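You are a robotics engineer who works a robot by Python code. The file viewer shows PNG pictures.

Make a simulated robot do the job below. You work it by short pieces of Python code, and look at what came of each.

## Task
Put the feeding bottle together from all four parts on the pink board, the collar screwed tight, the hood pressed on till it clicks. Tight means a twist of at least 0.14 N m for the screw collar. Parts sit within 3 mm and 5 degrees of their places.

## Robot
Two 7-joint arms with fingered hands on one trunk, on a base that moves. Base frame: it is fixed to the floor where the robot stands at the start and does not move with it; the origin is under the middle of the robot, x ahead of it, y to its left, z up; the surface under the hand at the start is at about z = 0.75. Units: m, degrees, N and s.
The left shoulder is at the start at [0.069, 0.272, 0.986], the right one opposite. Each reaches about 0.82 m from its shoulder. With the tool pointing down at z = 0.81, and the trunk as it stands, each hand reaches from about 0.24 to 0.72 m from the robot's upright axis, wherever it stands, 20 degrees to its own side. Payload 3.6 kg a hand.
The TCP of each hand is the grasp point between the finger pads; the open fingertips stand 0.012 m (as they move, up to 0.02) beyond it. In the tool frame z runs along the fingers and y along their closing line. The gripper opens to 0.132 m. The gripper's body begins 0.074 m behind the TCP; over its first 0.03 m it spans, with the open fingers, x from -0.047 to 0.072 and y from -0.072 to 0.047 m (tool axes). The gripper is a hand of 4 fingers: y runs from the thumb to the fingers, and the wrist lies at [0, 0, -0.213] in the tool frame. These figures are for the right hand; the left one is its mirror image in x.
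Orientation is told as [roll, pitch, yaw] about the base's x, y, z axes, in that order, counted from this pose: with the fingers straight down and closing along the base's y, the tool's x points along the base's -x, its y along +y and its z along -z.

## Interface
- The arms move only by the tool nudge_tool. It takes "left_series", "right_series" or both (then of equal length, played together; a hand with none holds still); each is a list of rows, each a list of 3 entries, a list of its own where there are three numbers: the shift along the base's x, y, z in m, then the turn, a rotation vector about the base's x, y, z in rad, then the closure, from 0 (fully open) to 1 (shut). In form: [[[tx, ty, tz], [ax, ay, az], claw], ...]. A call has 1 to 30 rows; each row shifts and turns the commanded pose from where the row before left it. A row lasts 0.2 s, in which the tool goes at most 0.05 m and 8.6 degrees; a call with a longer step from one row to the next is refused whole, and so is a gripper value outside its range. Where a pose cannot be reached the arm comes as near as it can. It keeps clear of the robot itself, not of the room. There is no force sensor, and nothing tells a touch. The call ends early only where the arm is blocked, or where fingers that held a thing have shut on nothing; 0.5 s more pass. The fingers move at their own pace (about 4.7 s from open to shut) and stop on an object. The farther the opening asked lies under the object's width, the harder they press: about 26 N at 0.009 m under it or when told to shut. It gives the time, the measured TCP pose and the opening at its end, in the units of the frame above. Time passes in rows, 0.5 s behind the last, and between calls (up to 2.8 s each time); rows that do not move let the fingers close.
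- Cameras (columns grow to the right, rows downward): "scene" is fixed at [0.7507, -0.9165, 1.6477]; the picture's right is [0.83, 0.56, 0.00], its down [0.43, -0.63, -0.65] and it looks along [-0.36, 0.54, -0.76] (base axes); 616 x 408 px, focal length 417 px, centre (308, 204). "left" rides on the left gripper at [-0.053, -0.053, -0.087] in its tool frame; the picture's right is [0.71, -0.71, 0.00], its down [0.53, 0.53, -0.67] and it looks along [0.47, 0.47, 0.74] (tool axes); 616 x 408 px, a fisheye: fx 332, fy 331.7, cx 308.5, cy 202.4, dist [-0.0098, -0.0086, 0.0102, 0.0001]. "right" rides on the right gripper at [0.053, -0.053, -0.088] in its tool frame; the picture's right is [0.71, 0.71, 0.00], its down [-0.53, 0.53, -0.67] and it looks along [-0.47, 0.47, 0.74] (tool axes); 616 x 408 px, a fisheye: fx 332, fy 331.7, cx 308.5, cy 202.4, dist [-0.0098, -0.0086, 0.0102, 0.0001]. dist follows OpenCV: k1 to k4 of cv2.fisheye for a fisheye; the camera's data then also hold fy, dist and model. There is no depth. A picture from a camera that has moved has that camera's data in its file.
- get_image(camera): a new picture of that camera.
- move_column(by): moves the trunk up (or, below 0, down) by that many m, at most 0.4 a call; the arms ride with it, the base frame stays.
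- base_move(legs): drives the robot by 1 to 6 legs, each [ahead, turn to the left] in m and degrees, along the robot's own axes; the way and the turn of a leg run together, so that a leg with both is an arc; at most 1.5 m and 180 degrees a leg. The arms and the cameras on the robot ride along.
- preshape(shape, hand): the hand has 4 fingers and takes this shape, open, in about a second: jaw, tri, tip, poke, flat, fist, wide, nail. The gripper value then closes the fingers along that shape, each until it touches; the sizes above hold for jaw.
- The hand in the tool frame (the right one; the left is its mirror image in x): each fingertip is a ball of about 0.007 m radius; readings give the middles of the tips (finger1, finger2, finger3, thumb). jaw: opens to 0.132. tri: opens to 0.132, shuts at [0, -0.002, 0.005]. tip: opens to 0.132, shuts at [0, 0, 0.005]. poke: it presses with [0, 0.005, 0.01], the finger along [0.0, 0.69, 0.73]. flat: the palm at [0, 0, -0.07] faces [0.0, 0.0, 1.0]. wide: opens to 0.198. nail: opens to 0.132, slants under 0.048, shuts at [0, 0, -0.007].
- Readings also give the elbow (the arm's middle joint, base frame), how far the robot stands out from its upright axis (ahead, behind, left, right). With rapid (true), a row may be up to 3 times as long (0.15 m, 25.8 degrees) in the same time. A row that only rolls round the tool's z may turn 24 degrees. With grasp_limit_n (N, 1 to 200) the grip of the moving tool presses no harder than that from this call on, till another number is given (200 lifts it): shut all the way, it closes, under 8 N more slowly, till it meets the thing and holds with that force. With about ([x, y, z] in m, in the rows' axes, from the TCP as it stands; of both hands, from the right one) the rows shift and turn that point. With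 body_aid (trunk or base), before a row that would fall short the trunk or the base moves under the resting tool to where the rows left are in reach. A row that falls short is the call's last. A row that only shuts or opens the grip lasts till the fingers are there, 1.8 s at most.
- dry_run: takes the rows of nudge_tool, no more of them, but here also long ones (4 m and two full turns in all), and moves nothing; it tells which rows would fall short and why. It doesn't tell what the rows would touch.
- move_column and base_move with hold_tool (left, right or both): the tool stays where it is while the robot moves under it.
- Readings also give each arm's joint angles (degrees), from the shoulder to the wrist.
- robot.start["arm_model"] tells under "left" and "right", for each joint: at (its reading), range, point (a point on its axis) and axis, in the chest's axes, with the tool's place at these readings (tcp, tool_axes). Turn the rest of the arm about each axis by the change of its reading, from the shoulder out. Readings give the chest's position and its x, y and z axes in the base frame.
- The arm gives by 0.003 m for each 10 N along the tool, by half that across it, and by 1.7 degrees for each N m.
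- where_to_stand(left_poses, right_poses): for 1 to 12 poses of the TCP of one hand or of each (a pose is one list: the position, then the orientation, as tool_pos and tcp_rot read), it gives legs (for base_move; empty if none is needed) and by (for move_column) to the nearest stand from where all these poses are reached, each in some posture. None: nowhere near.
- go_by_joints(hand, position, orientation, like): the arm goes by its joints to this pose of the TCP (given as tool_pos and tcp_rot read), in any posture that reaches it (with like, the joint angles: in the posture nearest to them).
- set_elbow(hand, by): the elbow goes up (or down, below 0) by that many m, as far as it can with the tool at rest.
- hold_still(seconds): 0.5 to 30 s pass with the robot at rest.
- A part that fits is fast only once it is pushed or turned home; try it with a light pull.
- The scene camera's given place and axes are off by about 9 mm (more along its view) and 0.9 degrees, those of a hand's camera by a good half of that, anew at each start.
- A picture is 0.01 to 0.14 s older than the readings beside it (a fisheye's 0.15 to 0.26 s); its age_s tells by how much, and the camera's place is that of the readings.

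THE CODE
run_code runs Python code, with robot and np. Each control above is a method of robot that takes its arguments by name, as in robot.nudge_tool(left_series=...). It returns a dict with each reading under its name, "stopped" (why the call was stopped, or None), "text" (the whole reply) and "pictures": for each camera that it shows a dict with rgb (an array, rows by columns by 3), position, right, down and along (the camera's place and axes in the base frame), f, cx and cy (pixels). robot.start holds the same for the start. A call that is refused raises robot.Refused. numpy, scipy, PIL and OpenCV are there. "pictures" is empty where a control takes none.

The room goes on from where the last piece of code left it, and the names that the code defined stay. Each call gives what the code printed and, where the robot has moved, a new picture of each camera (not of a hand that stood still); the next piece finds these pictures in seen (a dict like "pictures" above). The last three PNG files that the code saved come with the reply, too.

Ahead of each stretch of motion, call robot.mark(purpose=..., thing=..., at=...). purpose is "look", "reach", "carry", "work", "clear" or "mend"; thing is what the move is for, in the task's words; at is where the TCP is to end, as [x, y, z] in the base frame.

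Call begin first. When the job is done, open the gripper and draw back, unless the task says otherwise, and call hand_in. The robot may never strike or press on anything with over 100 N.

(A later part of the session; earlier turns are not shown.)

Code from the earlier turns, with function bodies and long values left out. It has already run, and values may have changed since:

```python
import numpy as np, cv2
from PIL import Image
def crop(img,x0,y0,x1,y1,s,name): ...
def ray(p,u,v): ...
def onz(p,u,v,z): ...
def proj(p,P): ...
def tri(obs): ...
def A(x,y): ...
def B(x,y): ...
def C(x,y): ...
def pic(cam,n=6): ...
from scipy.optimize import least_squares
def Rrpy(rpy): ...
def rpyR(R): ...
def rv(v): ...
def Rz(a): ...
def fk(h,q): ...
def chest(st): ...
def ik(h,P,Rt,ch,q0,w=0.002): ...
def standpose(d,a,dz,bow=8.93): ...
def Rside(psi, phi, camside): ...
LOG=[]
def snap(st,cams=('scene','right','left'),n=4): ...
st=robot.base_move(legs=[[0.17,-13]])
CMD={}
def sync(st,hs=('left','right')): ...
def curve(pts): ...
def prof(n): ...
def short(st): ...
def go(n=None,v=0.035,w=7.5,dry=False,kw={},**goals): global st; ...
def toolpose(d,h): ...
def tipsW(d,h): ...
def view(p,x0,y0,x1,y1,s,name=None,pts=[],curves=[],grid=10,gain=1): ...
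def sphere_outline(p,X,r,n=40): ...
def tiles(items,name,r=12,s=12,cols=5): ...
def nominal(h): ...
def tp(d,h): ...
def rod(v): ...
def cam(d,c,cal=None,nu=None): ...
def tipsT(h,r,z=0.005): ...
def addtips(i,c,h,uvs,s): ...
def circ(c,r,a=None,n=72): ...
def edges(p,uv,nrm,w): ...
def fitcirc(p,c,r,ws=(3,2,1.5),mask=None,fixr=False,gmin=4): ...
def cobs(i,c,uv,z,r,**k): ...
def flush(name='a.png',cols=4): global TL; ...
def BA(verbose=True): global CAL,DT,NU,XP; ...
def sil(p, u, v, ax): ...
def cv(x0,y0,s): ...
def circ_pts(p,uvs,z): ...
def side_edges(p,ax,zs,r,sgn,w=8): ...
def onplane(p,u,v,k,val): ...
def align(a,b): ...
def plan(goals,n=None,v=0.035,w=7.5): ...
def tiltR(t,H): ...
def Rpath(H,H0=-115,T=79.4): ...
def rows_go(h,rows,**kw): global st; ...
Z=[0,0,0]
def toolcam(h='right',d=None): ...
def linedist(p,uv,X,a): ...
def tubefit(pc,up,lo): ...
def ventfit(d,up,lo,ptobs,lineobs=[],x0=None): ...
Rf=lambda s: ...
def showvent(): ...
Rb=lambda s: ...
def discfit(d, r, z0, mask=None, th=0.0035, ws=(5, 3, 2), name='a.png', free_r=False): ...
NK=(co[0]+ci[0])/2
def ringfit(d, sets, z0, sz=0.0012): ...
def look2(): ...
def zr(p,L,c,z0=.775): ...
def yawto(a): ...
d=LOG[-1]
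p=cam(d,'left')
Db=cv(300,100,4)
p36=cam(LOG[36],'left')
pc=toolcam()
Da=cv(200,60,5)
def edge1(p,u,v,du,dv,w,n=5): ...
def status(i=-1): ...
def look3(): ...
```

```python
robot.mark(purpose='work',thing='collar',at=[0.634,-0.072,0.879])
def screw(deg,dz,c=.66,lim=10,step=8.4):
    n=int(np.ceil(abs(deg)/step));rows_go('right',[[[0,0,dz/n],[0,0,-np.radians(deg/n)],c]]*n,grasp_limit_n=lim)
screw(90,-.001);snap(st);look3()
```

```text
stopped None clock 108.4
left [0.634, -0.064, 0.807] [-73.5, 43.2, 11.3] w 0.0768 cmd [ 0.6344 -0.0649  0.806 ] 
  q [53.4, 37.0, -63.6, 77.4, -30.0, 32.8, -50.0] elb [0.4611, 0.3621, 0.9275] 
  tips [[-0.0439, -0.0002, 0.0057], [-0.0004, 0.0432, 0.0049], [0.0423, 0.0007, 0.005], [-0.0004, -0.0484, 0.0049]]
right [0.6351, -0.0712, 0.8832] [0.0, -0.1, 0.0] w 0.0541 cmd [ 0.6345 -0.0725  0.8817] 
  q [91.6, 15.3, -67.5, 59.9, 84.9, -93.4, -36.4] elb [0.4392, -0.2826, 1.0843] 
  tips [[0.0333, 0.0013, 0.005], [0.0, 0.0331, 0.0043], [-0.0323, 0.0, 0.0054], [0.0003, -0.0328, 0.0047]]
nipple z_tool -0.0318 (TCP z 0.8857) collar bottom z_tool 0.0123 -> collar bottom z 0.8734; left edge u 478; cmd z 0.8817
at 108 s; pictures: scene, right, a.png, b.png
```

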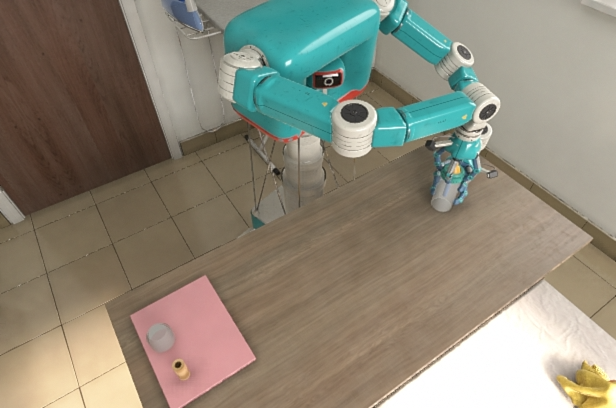

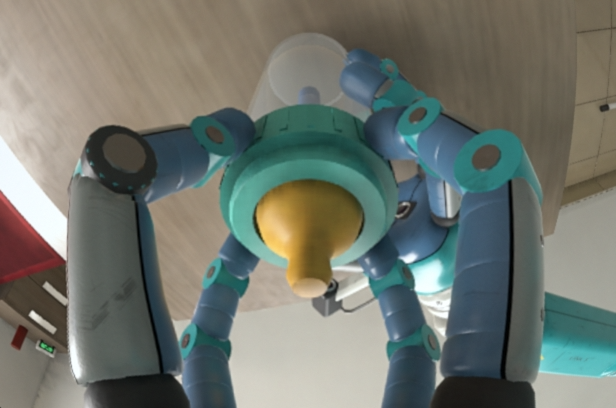

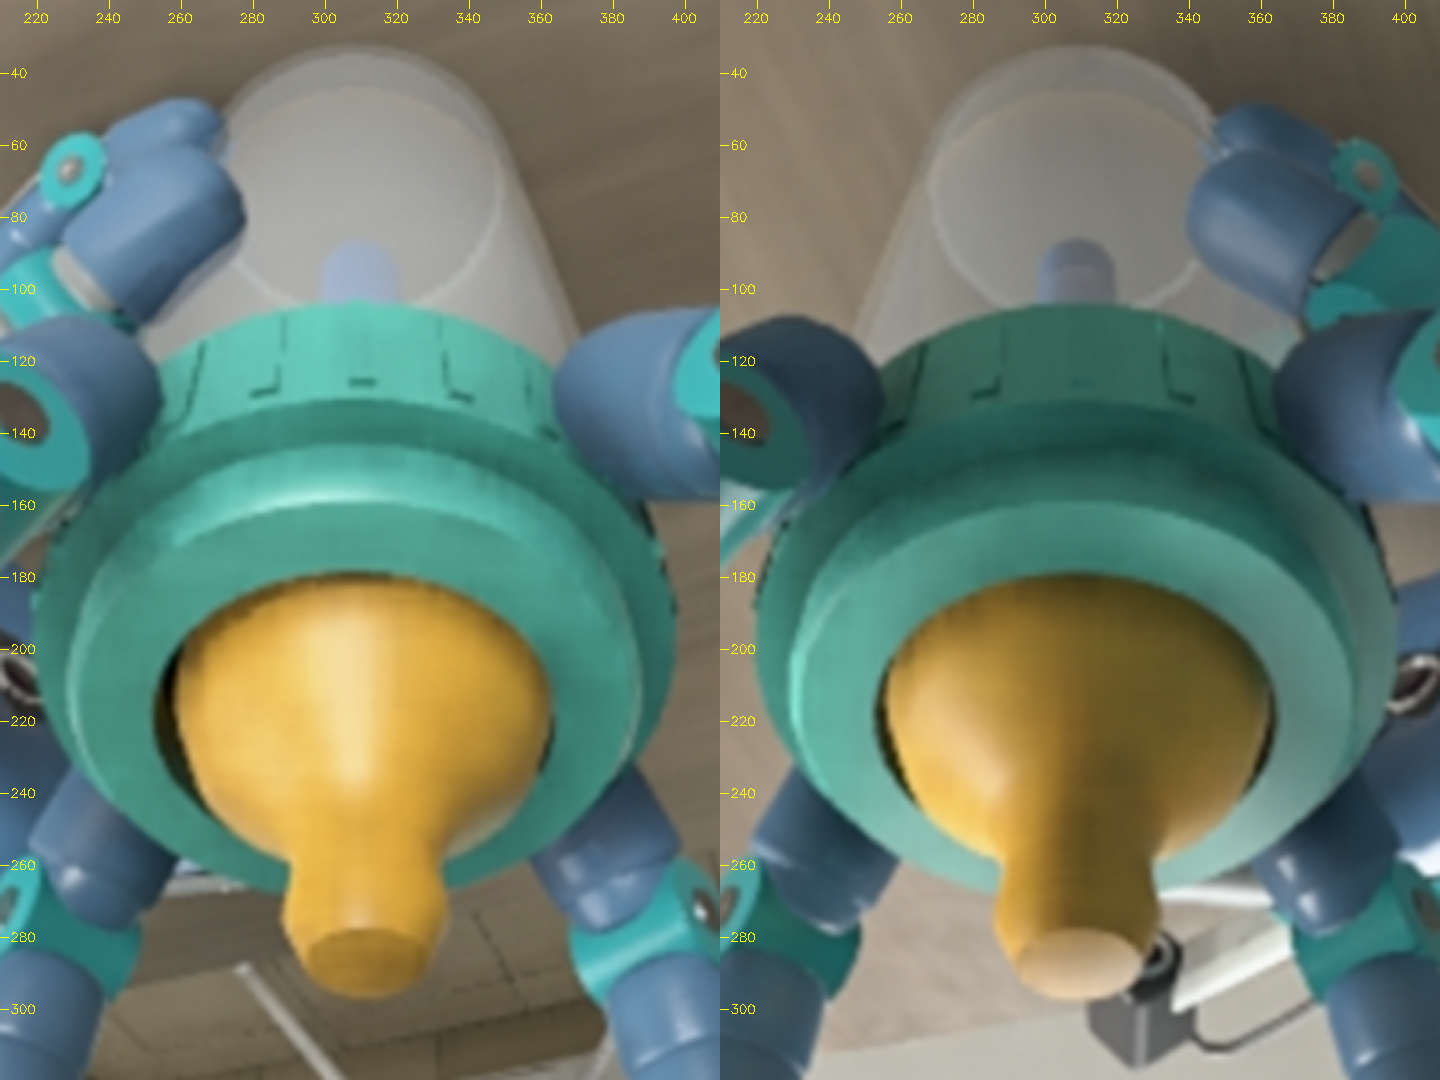

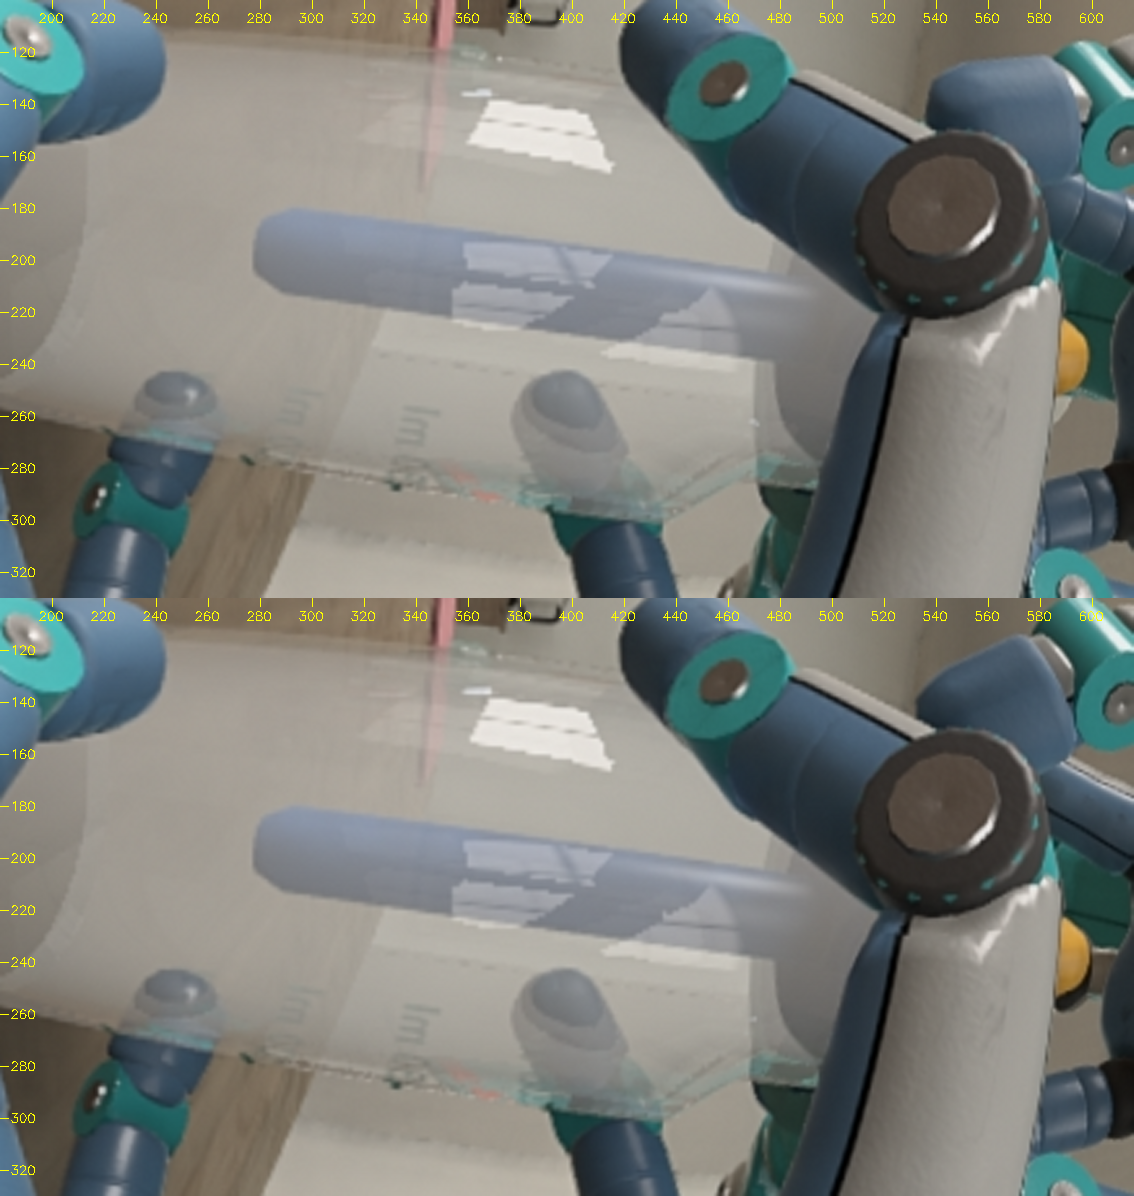

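```python
def status(i=-1):
    d=LOG[i];L=d['left']['rgb'].astype(float);pr_=L[243:257,450:476].mean((0,2));g=pr_[:-2]-pr_[2:];j=g[1:-1].argmax()+1
    u=451+j+.5*(g[j-1]-g[j+1])/(g[j-1]-2*g[j]+g[j+1])
    p=cam(LOG[39],'left');dd=ray(p,u,250);o=p['position'];a=dd[:2]@dd[:2];b=(o-NK)[:2]@dd[:2];c=(o-NK)[:2]@(o-NK)[:2]-.029**2;t=(-b+np.sqrt(b*b-a*c))/a
    print(i,'collar edge u %.2f z %.4f'%(u,(o+t*dd)[2]),'cmd yaw %.1f'%rpyR(CMD['right']['R'])[2])
status(39);status(40)
screw(100,-.0008);snap(st);look3()
```

```text
39 collar edge u 469.45 z 0.8675 cmd yaw -0.0
40 collar edge u 467.82 z 0.8668 cmd yaw -0.0
stopped None clock 111.3
left [0.6338, -0.0639, 0.807] [-73.3, 43.2, 11.2] w 0.0768 cmd [ 0.6344 -0.0649  0.806 ] 
  q [53.4, 37.1, -63.7, 77.5, -30.1, 32.8, -50.0] elb [0.4611, 0.3621, 0.9275] 
  tips [[-0.0439, -0.0002, 0.0057], [-0.0004, 0.0432, 0.0049], [0.0423, 0.0007, 0.005], [-0.0004, -0.0484, 0.0049]]
right [0.6344, -0.0717, 0.8826] [0.2, 0.1, -100.0] w 0.0542 cmd [ 0.6345 -0.0725  0.8809] 
  q [90.7, 15.1, -65.8, 60.1, 83.4, -94.2, 63.6] elb [0.4371, -0.2866, 1.0782] 
  tips [[0.0333, 0.0013, 0.005], [0.0, 0.0331, 0.0043], [-0.0323, 0.0, 0.0054], [0.0003, -0.0328, 0.0047]]
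-1 collar edge u 466.21 z 0.8660 cmd yaw -100.0
at 111 s; pictures: scene, right, a.png, b.png
```

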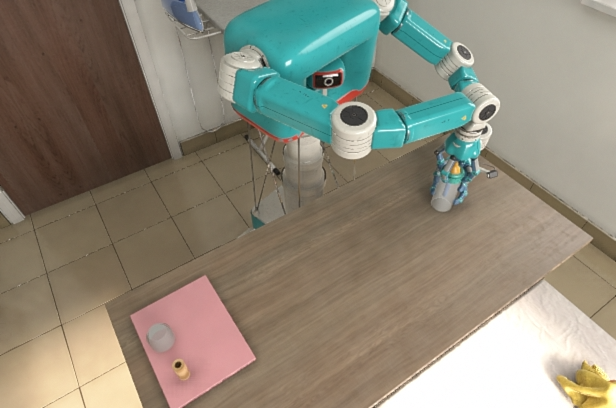

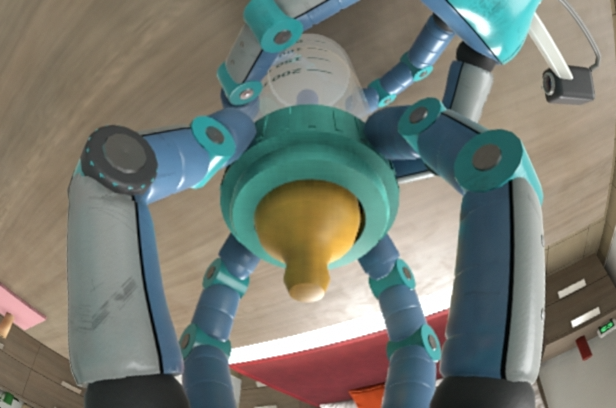

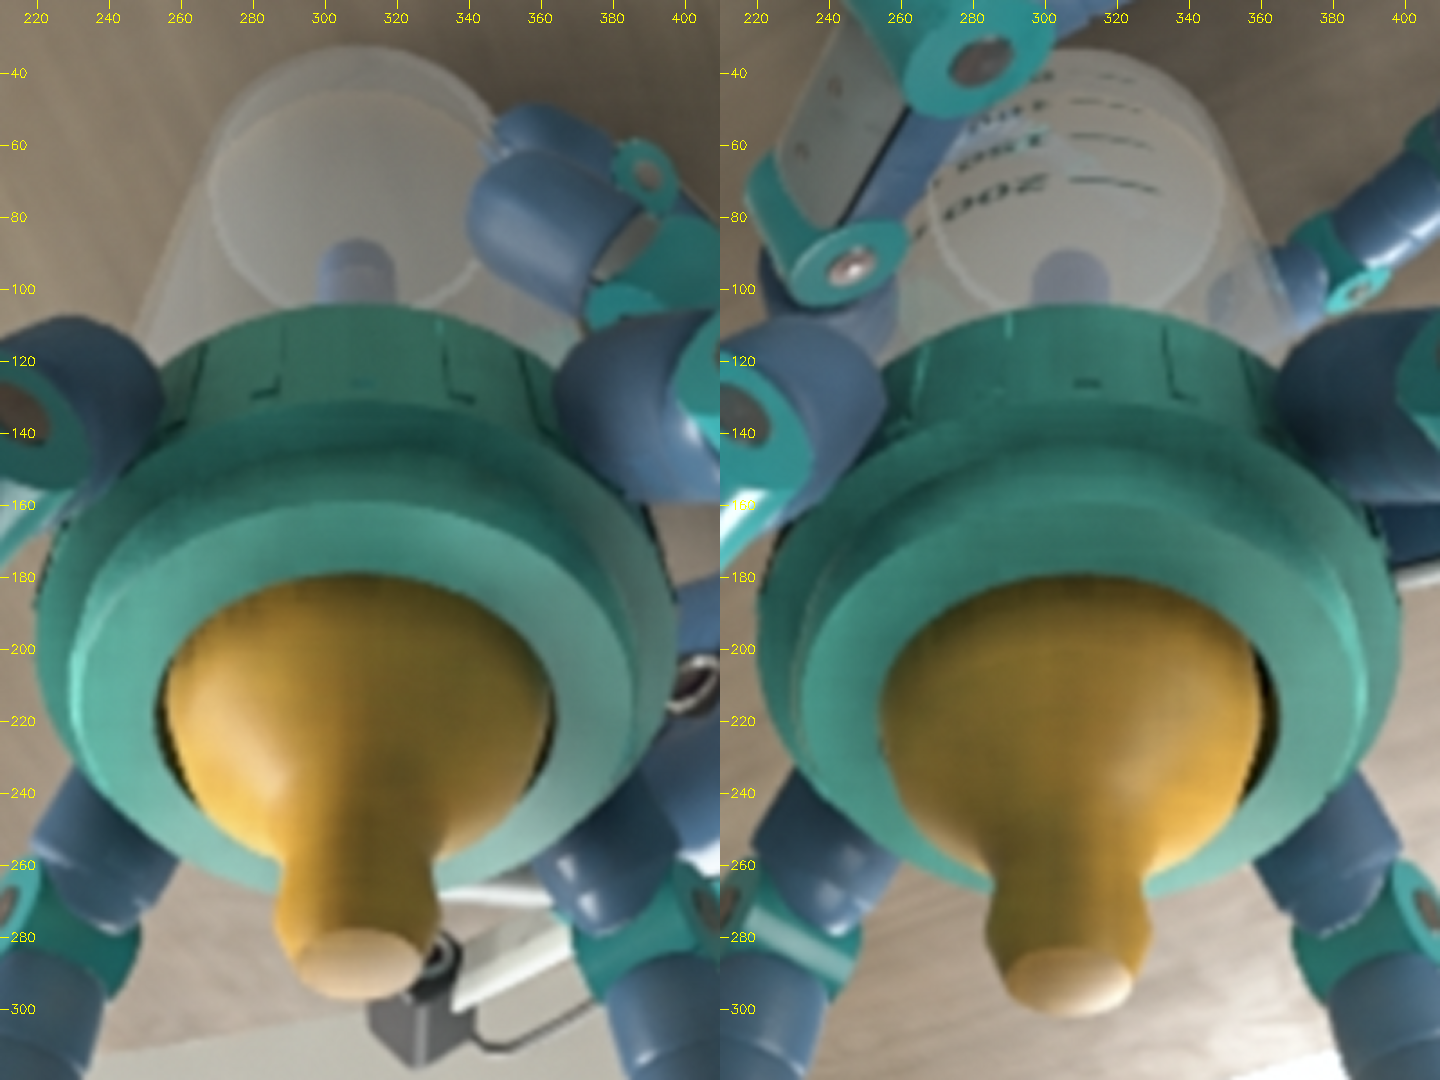

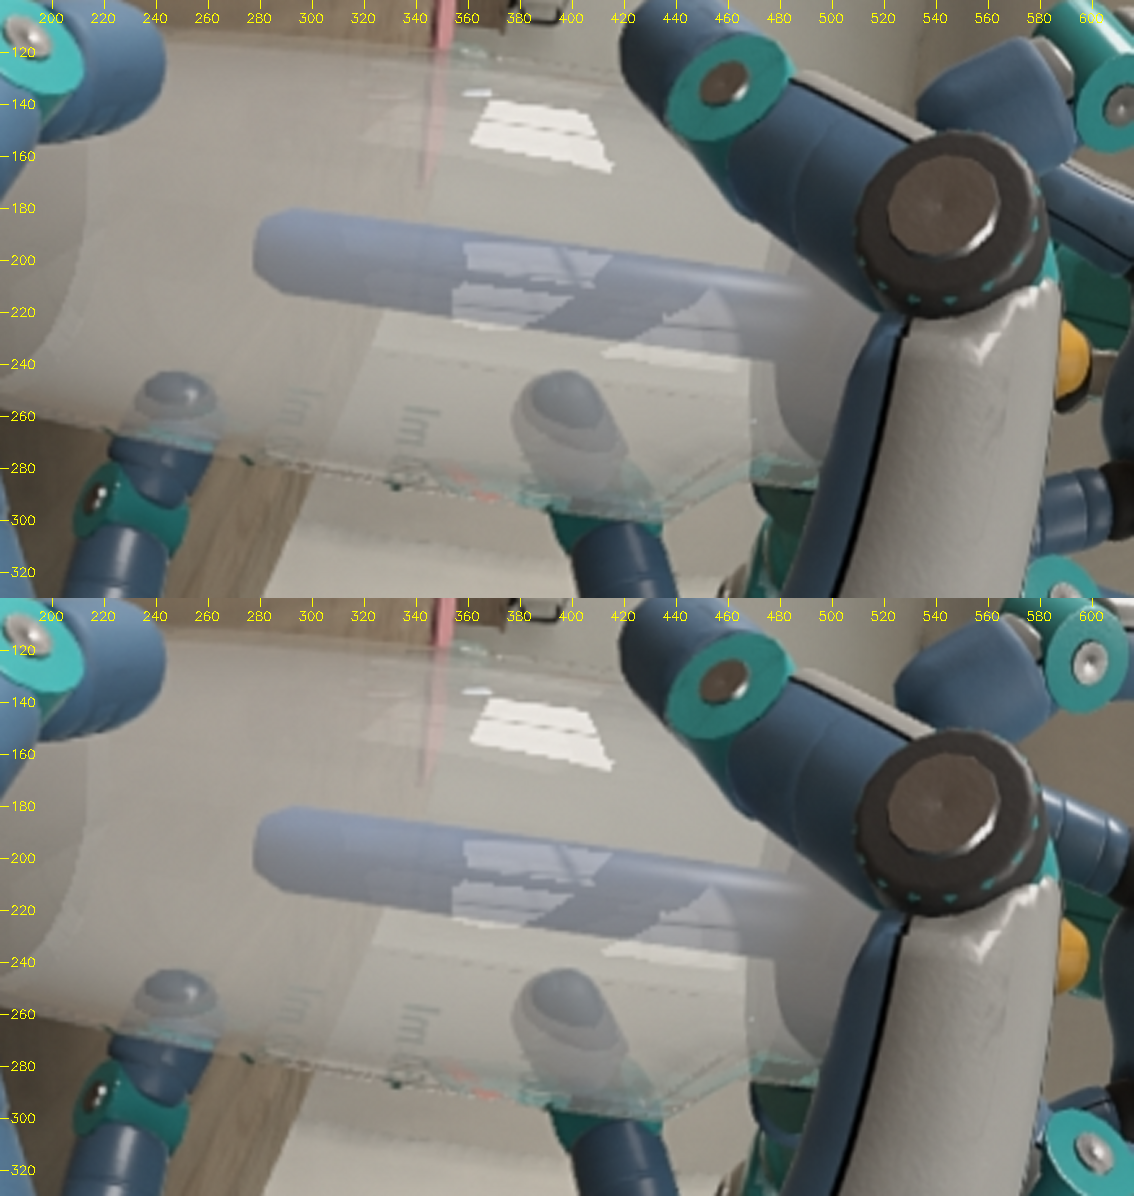

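```python
screw(100,-.0008);snap(st);look3()
```

```text
stopped None clock 114.2
left [0.6338, -0.064, 0.807] [-73.4, 43.0, 11.4] w 0.0767 cmd [ 0.6344 -0.0649  0.806 ] 
  q [53.5, 37.1, -63.7, 77.6, -30.0, 32.7, -49.9] elb [0.4611, 0.3621, 0.9275] 
  tips [[-0.0439, -0.0002, 0.0057], [-0.0004, 0.0432, 0.0049], [0.0423, 0.0007, 0.005], [-0.0004, -0.0484, 0.0049]]
right [0.6341, -0.0723, 0.8802] [-0.1, 0.3, 160.0] w 0.0546 cmd [ 0.6345 -0.0725  0.8801] 
  q [89.3, 14.3, -62.9, 60.0, 80.3, -96.0, 163.4] elb [0.442, -0.2845, 1.0664] 
  tips [[0.0333, 0.0013, 0.005], [0.0, 0.0331, 0.0043], [-0.0323, 0.0, 0.0054], [0.0003, -0.0328, 0.0047]]
-1 collar edge u 464.28 z 0.8651 cmd yaw 160.0
at 114 s; pictures: scene, right, a.png, b.png
```

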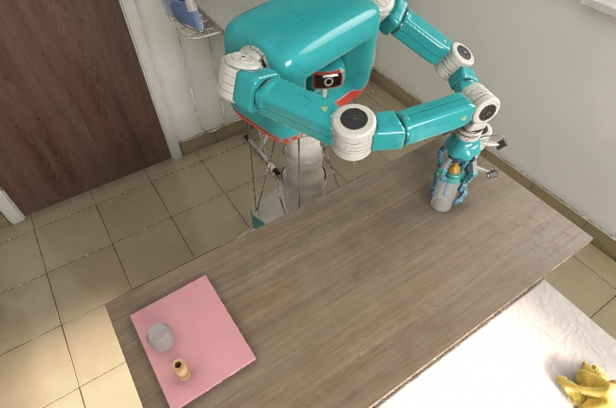

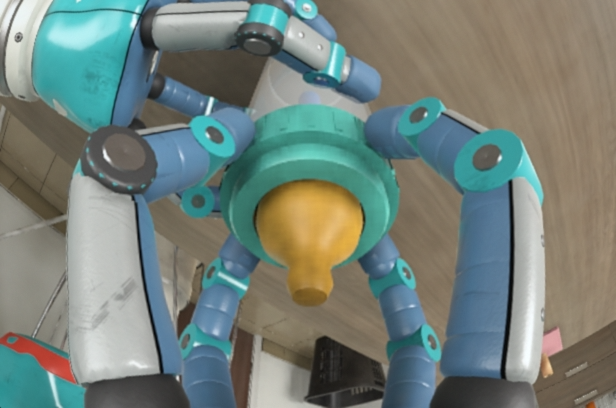

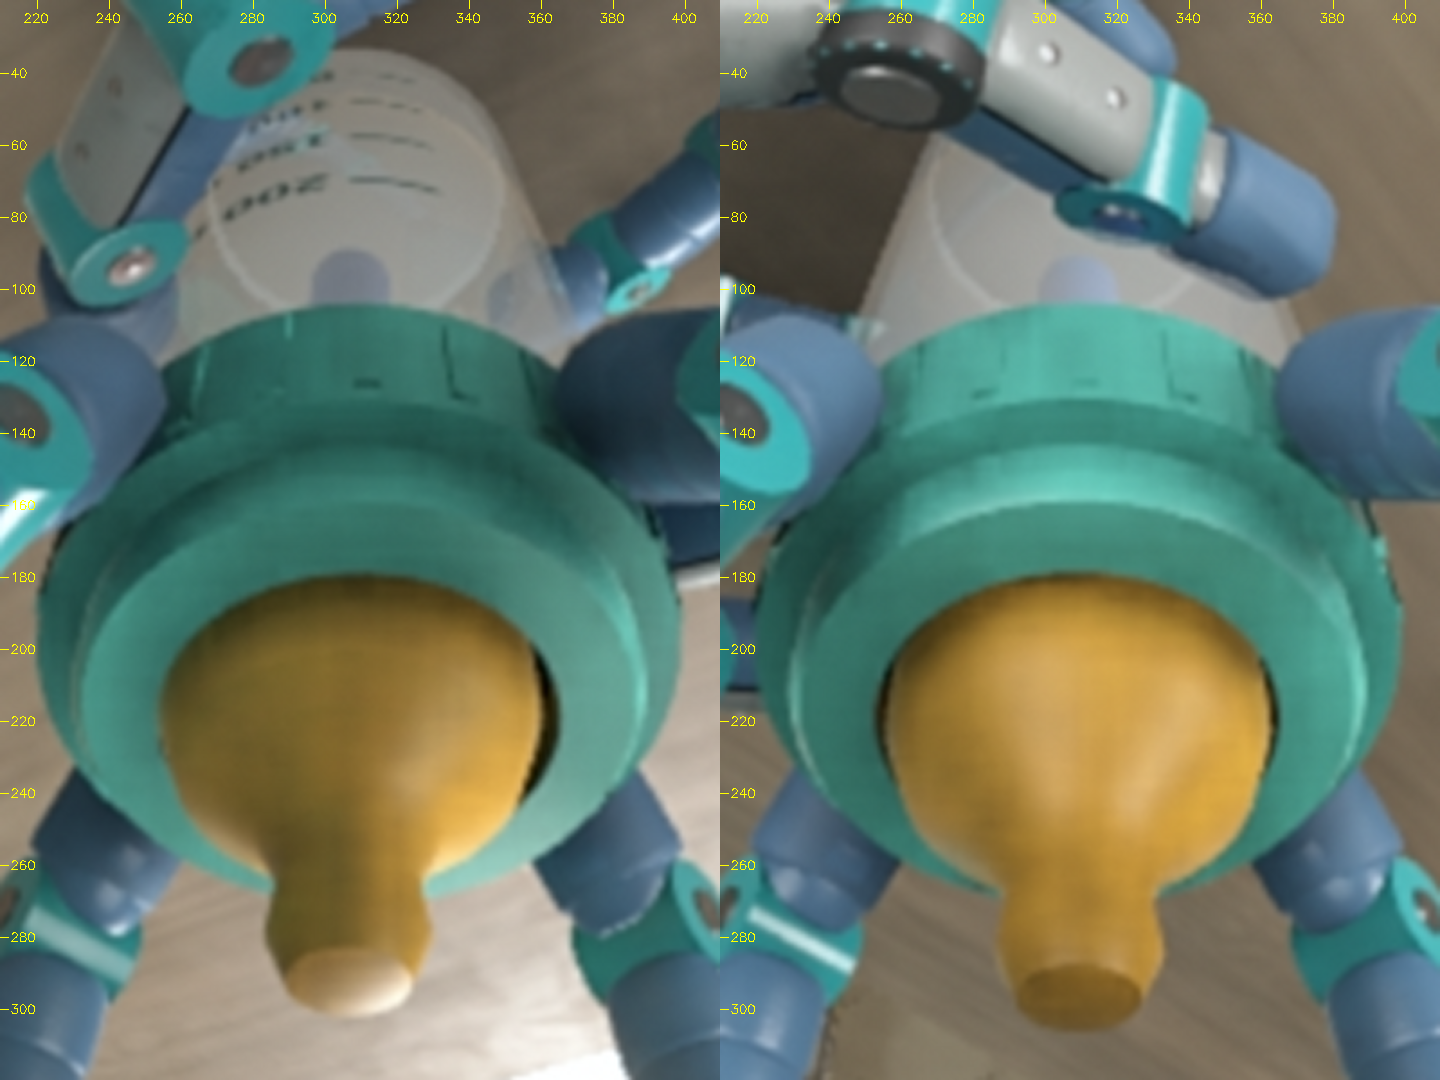

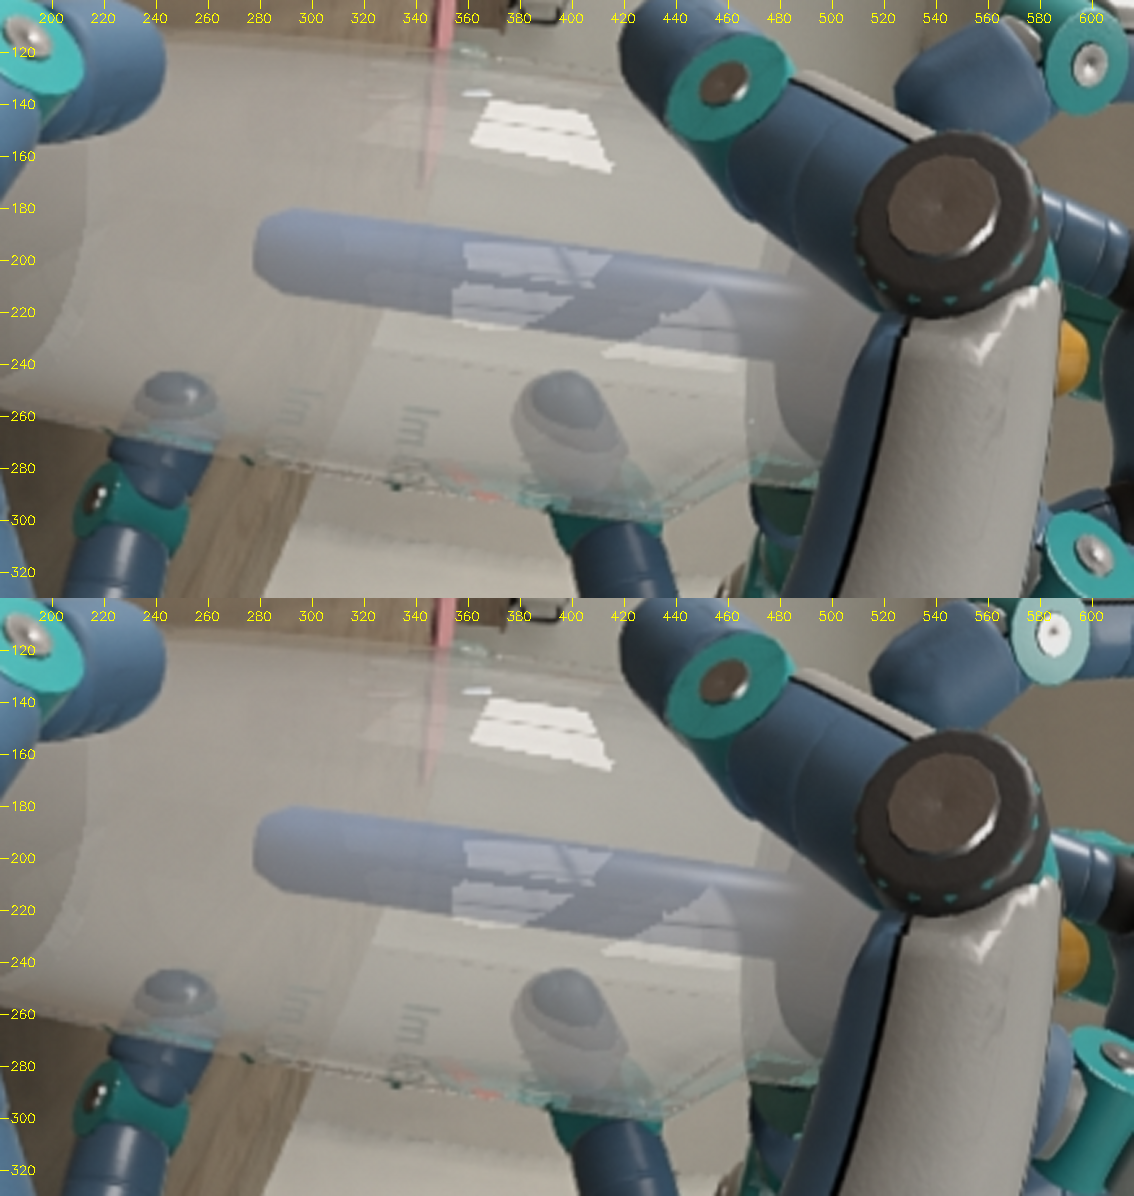

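```python
K,res=tri([(cam(LOG[21],'right'),393,92),(cam(LOG[36],'right'),212,102),(cam(LOG[42],'right'),257,45.5),(cam(LOG[42],'scene'),469,169)][:3]);print(K,res)
axc=np.array([.6342,-.0715]);Rl=tp(LOG[42],'left')[1];n_=Rl[:,0];print('cap normal',n_)
a_=np.cross(n_,[0,1,0]);a_/=np.linalg.norm(a_);b_=np.cross(n_,a_);t=np.linspace(0,6.28,60)[:,None]
rim=K+.0115*(np.cos(t)*a_+np.sin(t)*b_);rr2=np.linalg.norm(rim[:,:2]-axc,axis=1)
for r,z in [(.033,.8755),(.033,.8725),(.0395,.8755),(.0395,.882)]: print(r,z,np.hypot(rr2-r,rim[:,2]-z).min()-.0075)
```

```text
[ 0.6716 -0.0352  0.8662] [array([-3.7955,  1.7498]), array([-0.1385,  1.2786]), array([-4.868 , -5.4328])]
cap normal [-0.716  -0.1445  0.683 ]
0.033 0.8755 0.00913572127116465
0.033 0.8725 0.007327288196563624
0.0395 0.8755 0.00425703918440002
0.0395 0.882 0.00890000358877788
at 114 s; pictures: none, as the robot has not moved
```

```python
angs=[12]+[22.8]*13+[11.6]
rows=[[Z,Z,.505]]+[[Z,[0,0,float(np.radians(a))],.505] for a in angs]+[[Z,Z,.66]]
print(sum(angs),robot.dry_run(right_series=rows)['text'])
rows_go('right',rows,grasp_limit_n=12);snap(st);look3()
```

```text
320.0 every row is in reach
right fingertips at the last pose, as now bent (base frame): [[0.65, -0.1, 0.873], [0.605, -0.088, 0.874], [0.617, -0.043, 0.873], [0.662, -0.055, 0.873]]
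stopped None clock 119.7
left [0.6344, -0.0638, 0.8071] [-73.6, 43.2, 11.2] w 0.0767 cmd [ 0.6344 -0.0649  0.806 ] 
  q [53.3, 37.1, -63.5, 77.6, -30.0, 32.7, -50.0] elb [0.4611, 0.3621, 0.9275] 
  tips [[-0.0439, -0.0002, 0.0057], [-0.0004, 0.0432, 0.0049], [0.0423, 0.0007, 0.005], [-0.0004, -0.0484, 0.0049]]
right [0.6345, -0.0713, 0.8788] [0.2, 0.0, 120.0] w 0.0514 cmd [ 0.6345 -0.0725  0.8801] 
  q [92.5, 15.5, -69.8, 59.6, 87.0, -92.0, -156.4] elb [0.4393, -0.2822, 1.0881] 
  tips [[0.0333, 0.0013, 0.005], [-0.0002, 0.0327, 0.0048], [-0.0316, 0.0007, 0.0048], [0.0003, -0.0328, 0.0047]]
-1 collar edge u 458.47 z 0.8624 cmd yaw 120.0
at 120 s; pictures: scene, right, a.png, b.png
```

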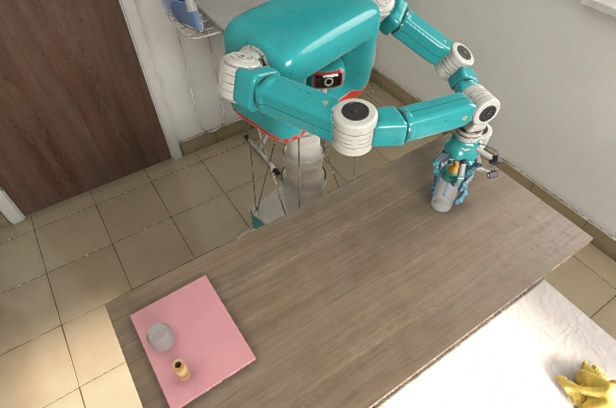

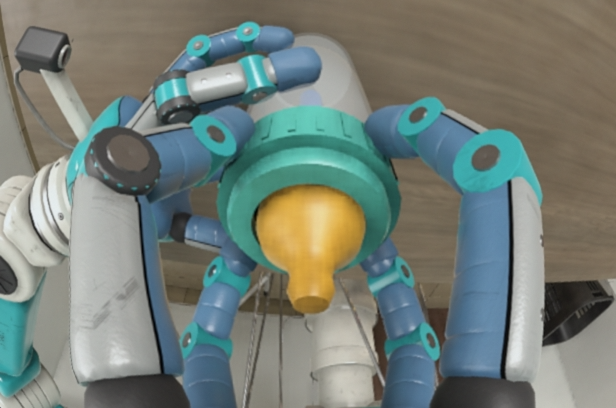

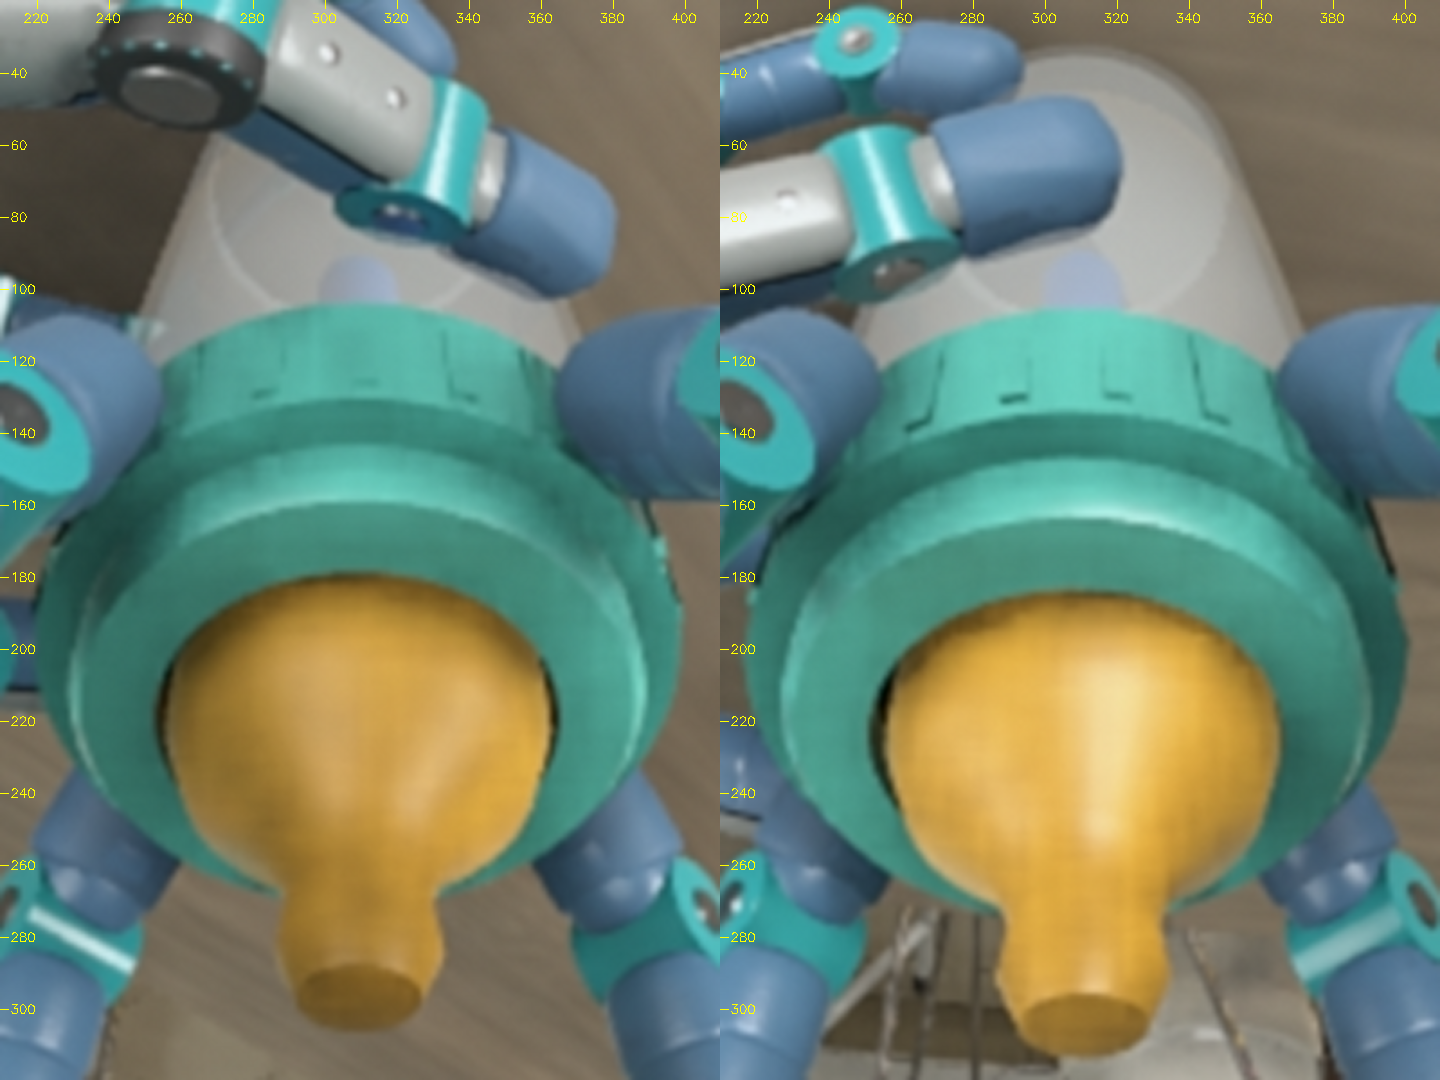

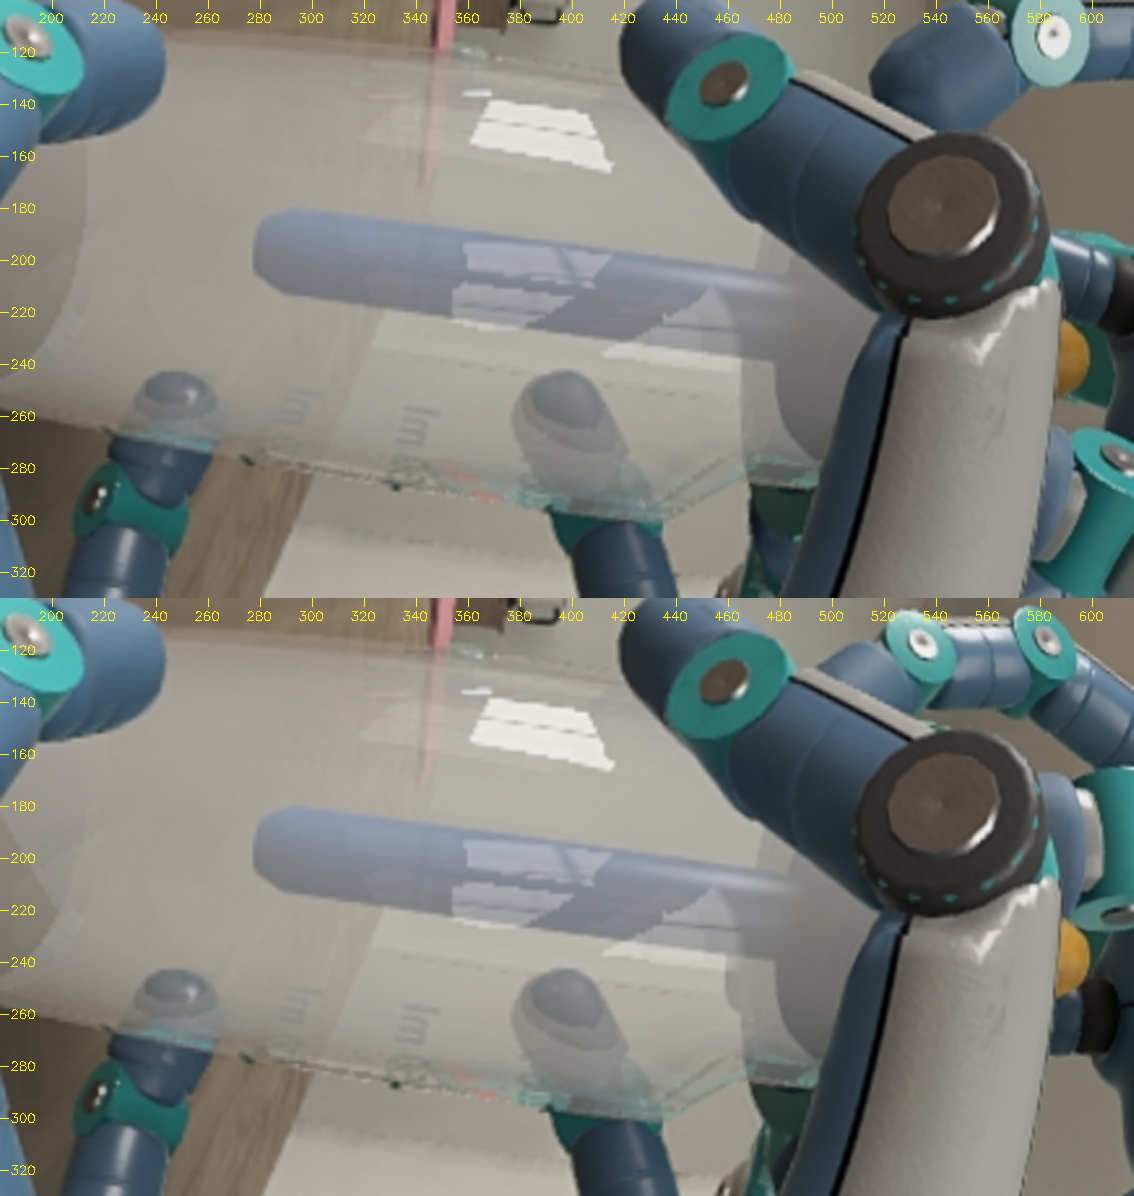

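```python
screw(112,-.0008,lim=12);snap(st);look3()
```

```text
stopped None clock 123.0
left [0.6337, -0.0644, 0.807] [-73.3, 43.0, 11.3] w 0.0767 cmd [ 0.6344 -0.0649  0.806 ] 
  q [53.5, 37.1, -63.7, 77.7, -30.1, 32.5, -49.9] elb [0.4611, 0.3621, 0.9275] 
  tips [[-0.0439, -0.0002, 0.0057], [-0.0004, 0.0432, 0.0049], [0.0423, 0.0007, 0.005], [-0.0004, -0.0484, 0.0049]]
right [0.6342, -0.0708, 0.8766] [0.1, -0.1, 8.0] w 0.0514 cmd [ 0.6345 -0.0725  0.8793] 
  q [92.3, 15.8, -70.0, 60.2, 87.0, -91.4, -44.0] elb [0.4391, -0.2888, 1.0842] 
  tips [[0.0333, 0.0013, 0.005], [-0.0002, 0.0327, 0.0048], [-0.0316, 0.0007, 0.0048], [0.0003, -0.0328, 0.0047]]
-1 collar edge u 462.50 z 0.8643 cmd yaw 8.0
at 123 s; pictures: scene, right, a.png, b.png
```

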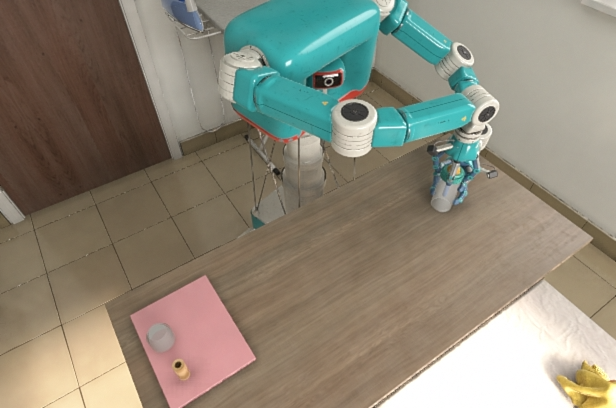

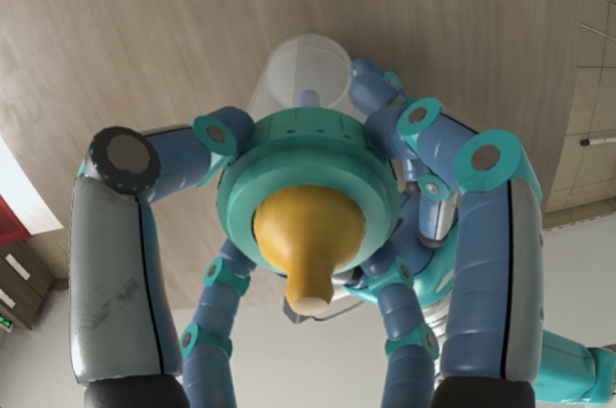

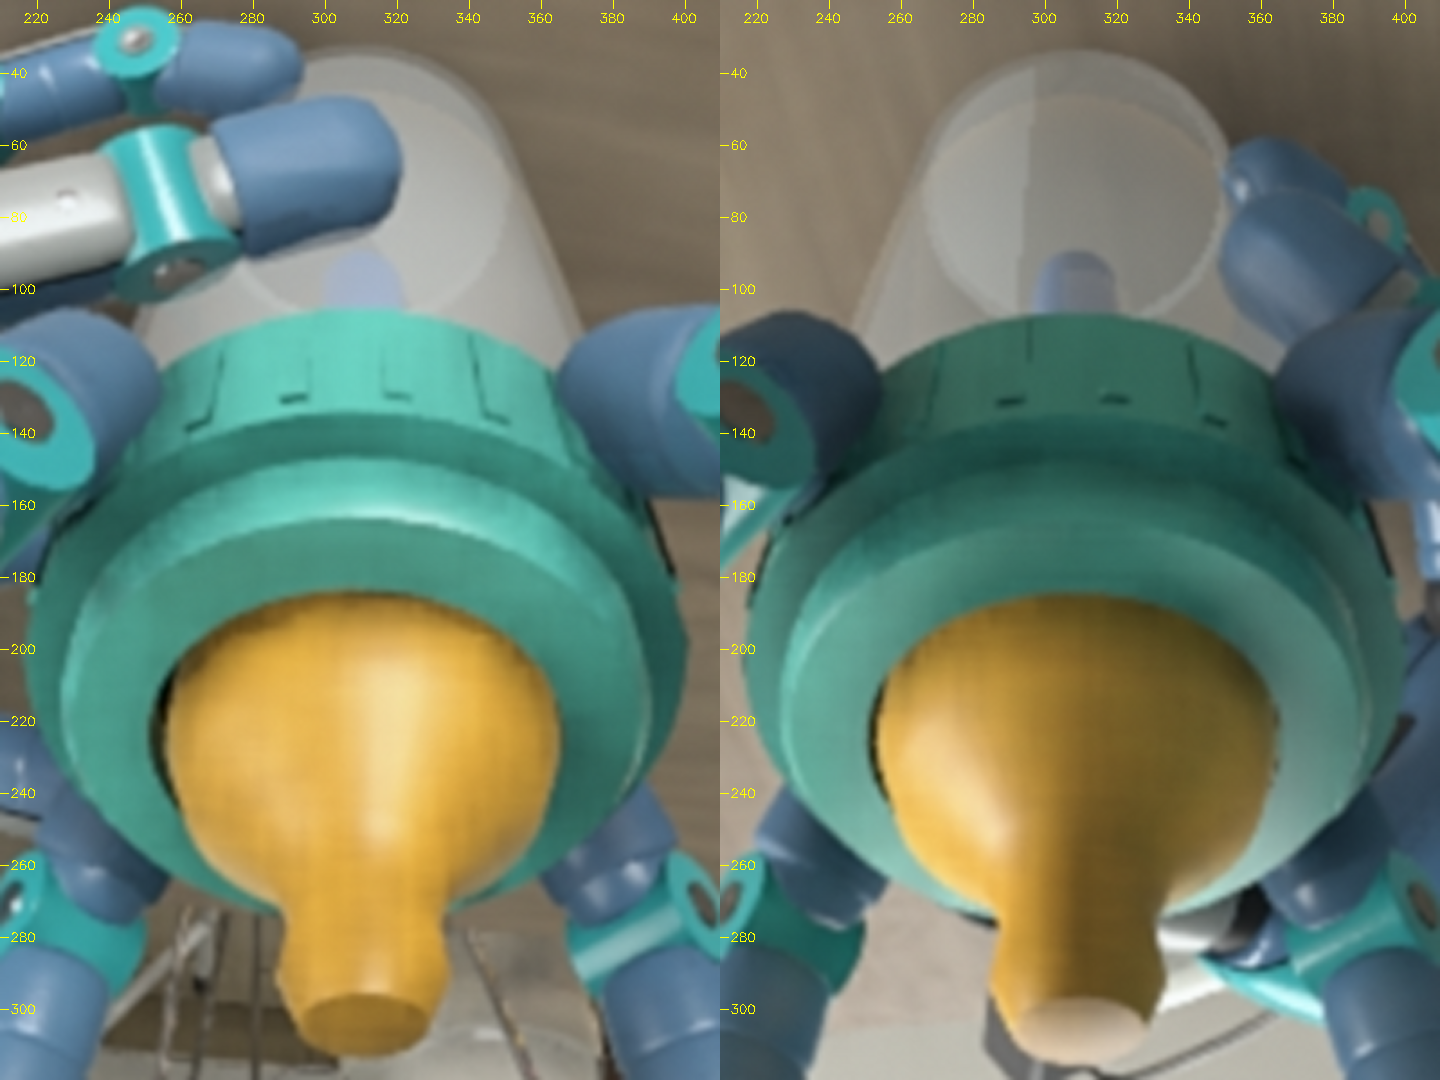

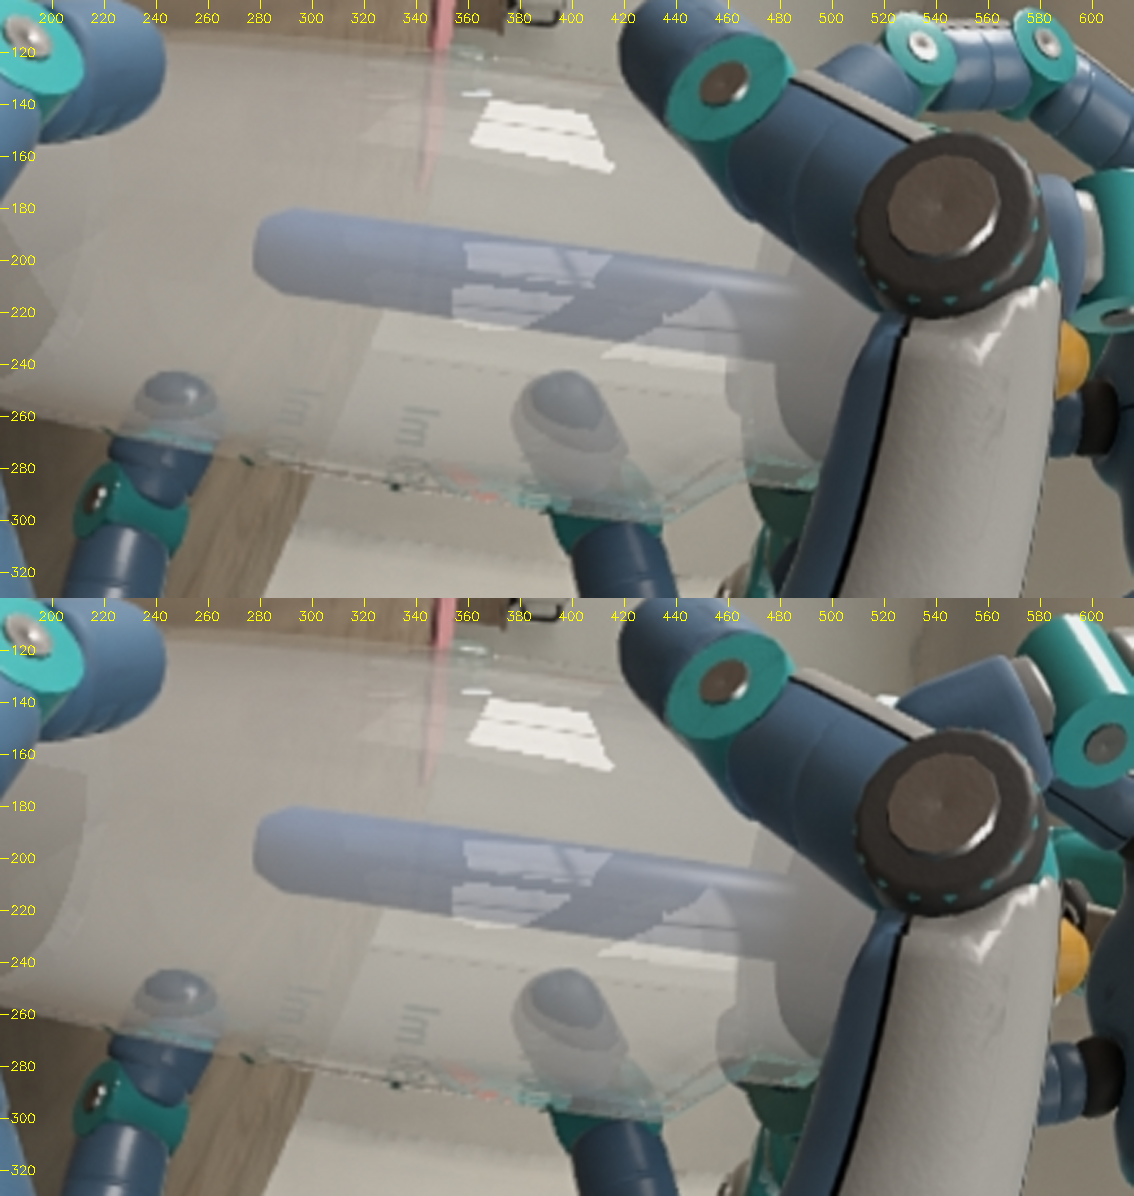

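```python
print(CMD)
status()
print(st['text'])
```

```text
{'left': {'P': array([ 0.6344, -0.0649,  0.806 ]), 'R': array([[-0.7167, -0.6973,  0.0027],
       [-0.1456,  0.146 , -0.9785],
       [ 0.682 , -0.7017, -0.2062]]), 'c': 0.5}, 'right': {'P': array([ 0.6345, -0.0725,  0.8793]), 'R': array([[-0.9903, -0.1392,  0.    ],
       [-0.1392,  0.9903,  0.    ],
       [ 0.    ,  0.    , -1.    ]]), 'c': 0.66}}
-1 collar edge u 462.50 z 0.8643 cmd yaw 8.0
clock: 123.0
left_tool_pos: [0.6337, -0.0644, 0.807]
left_tcp_rot: [-73.3, 43.0, 11.3]
left_width: 0.0767
left_shape: jaw
left_fingertips: [[-0.0439, -0.0002, 0.0057], [-0.0004, 0.0432, 0.0049], [0.0423, 0.0007, 0.005], [-0.0004, -0.0484, 0.0049]]
left_joint angles: [53.5, 37.1, -63.7, 77.7, -30.1, 32.5, -49.9]
left_elbow: [0.4611, 0.3621, 0.9275]
right_tool_pos: [0.6342, -0.0708, 0.8766]
right_tcp_rot: [0.1, -0.1, 8.0]
right_width: 0.0514
right_shape: jaw
right_fingertips: [[0.0333, 0.0013, 0.005], [-0.0002, 0.0327, 0.0048], [-0.0316, 0.0007, 0.0048], [0.0003, -0.0328, 0.0047]]
right_joint angles: [92.3, 15.8, -70.0, 60.2, 87.0, -91.4, -44.0]
right_elbow: [0.4391, -0.2888, 1.0842]
right joints allow a turn about the tool's z of: [220.0, -120.0]
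trunk travel left (down, up): [-0.352, 0.324]
robot x, y, heading: [0.1093, 0.0001, -8.3]
stands out: [0.616, 0.25, 0.48, 0.345]
chest position: [0.1266, -0.0015, 1.0736]
chest axes: [[0.9877, -0.1434, -0.0624], [0.1437, 0.9896, -0.0001], [0.0617, -0.0089, 0.9981]]
at 123 s; pictures: none, as the robot has not moved
```

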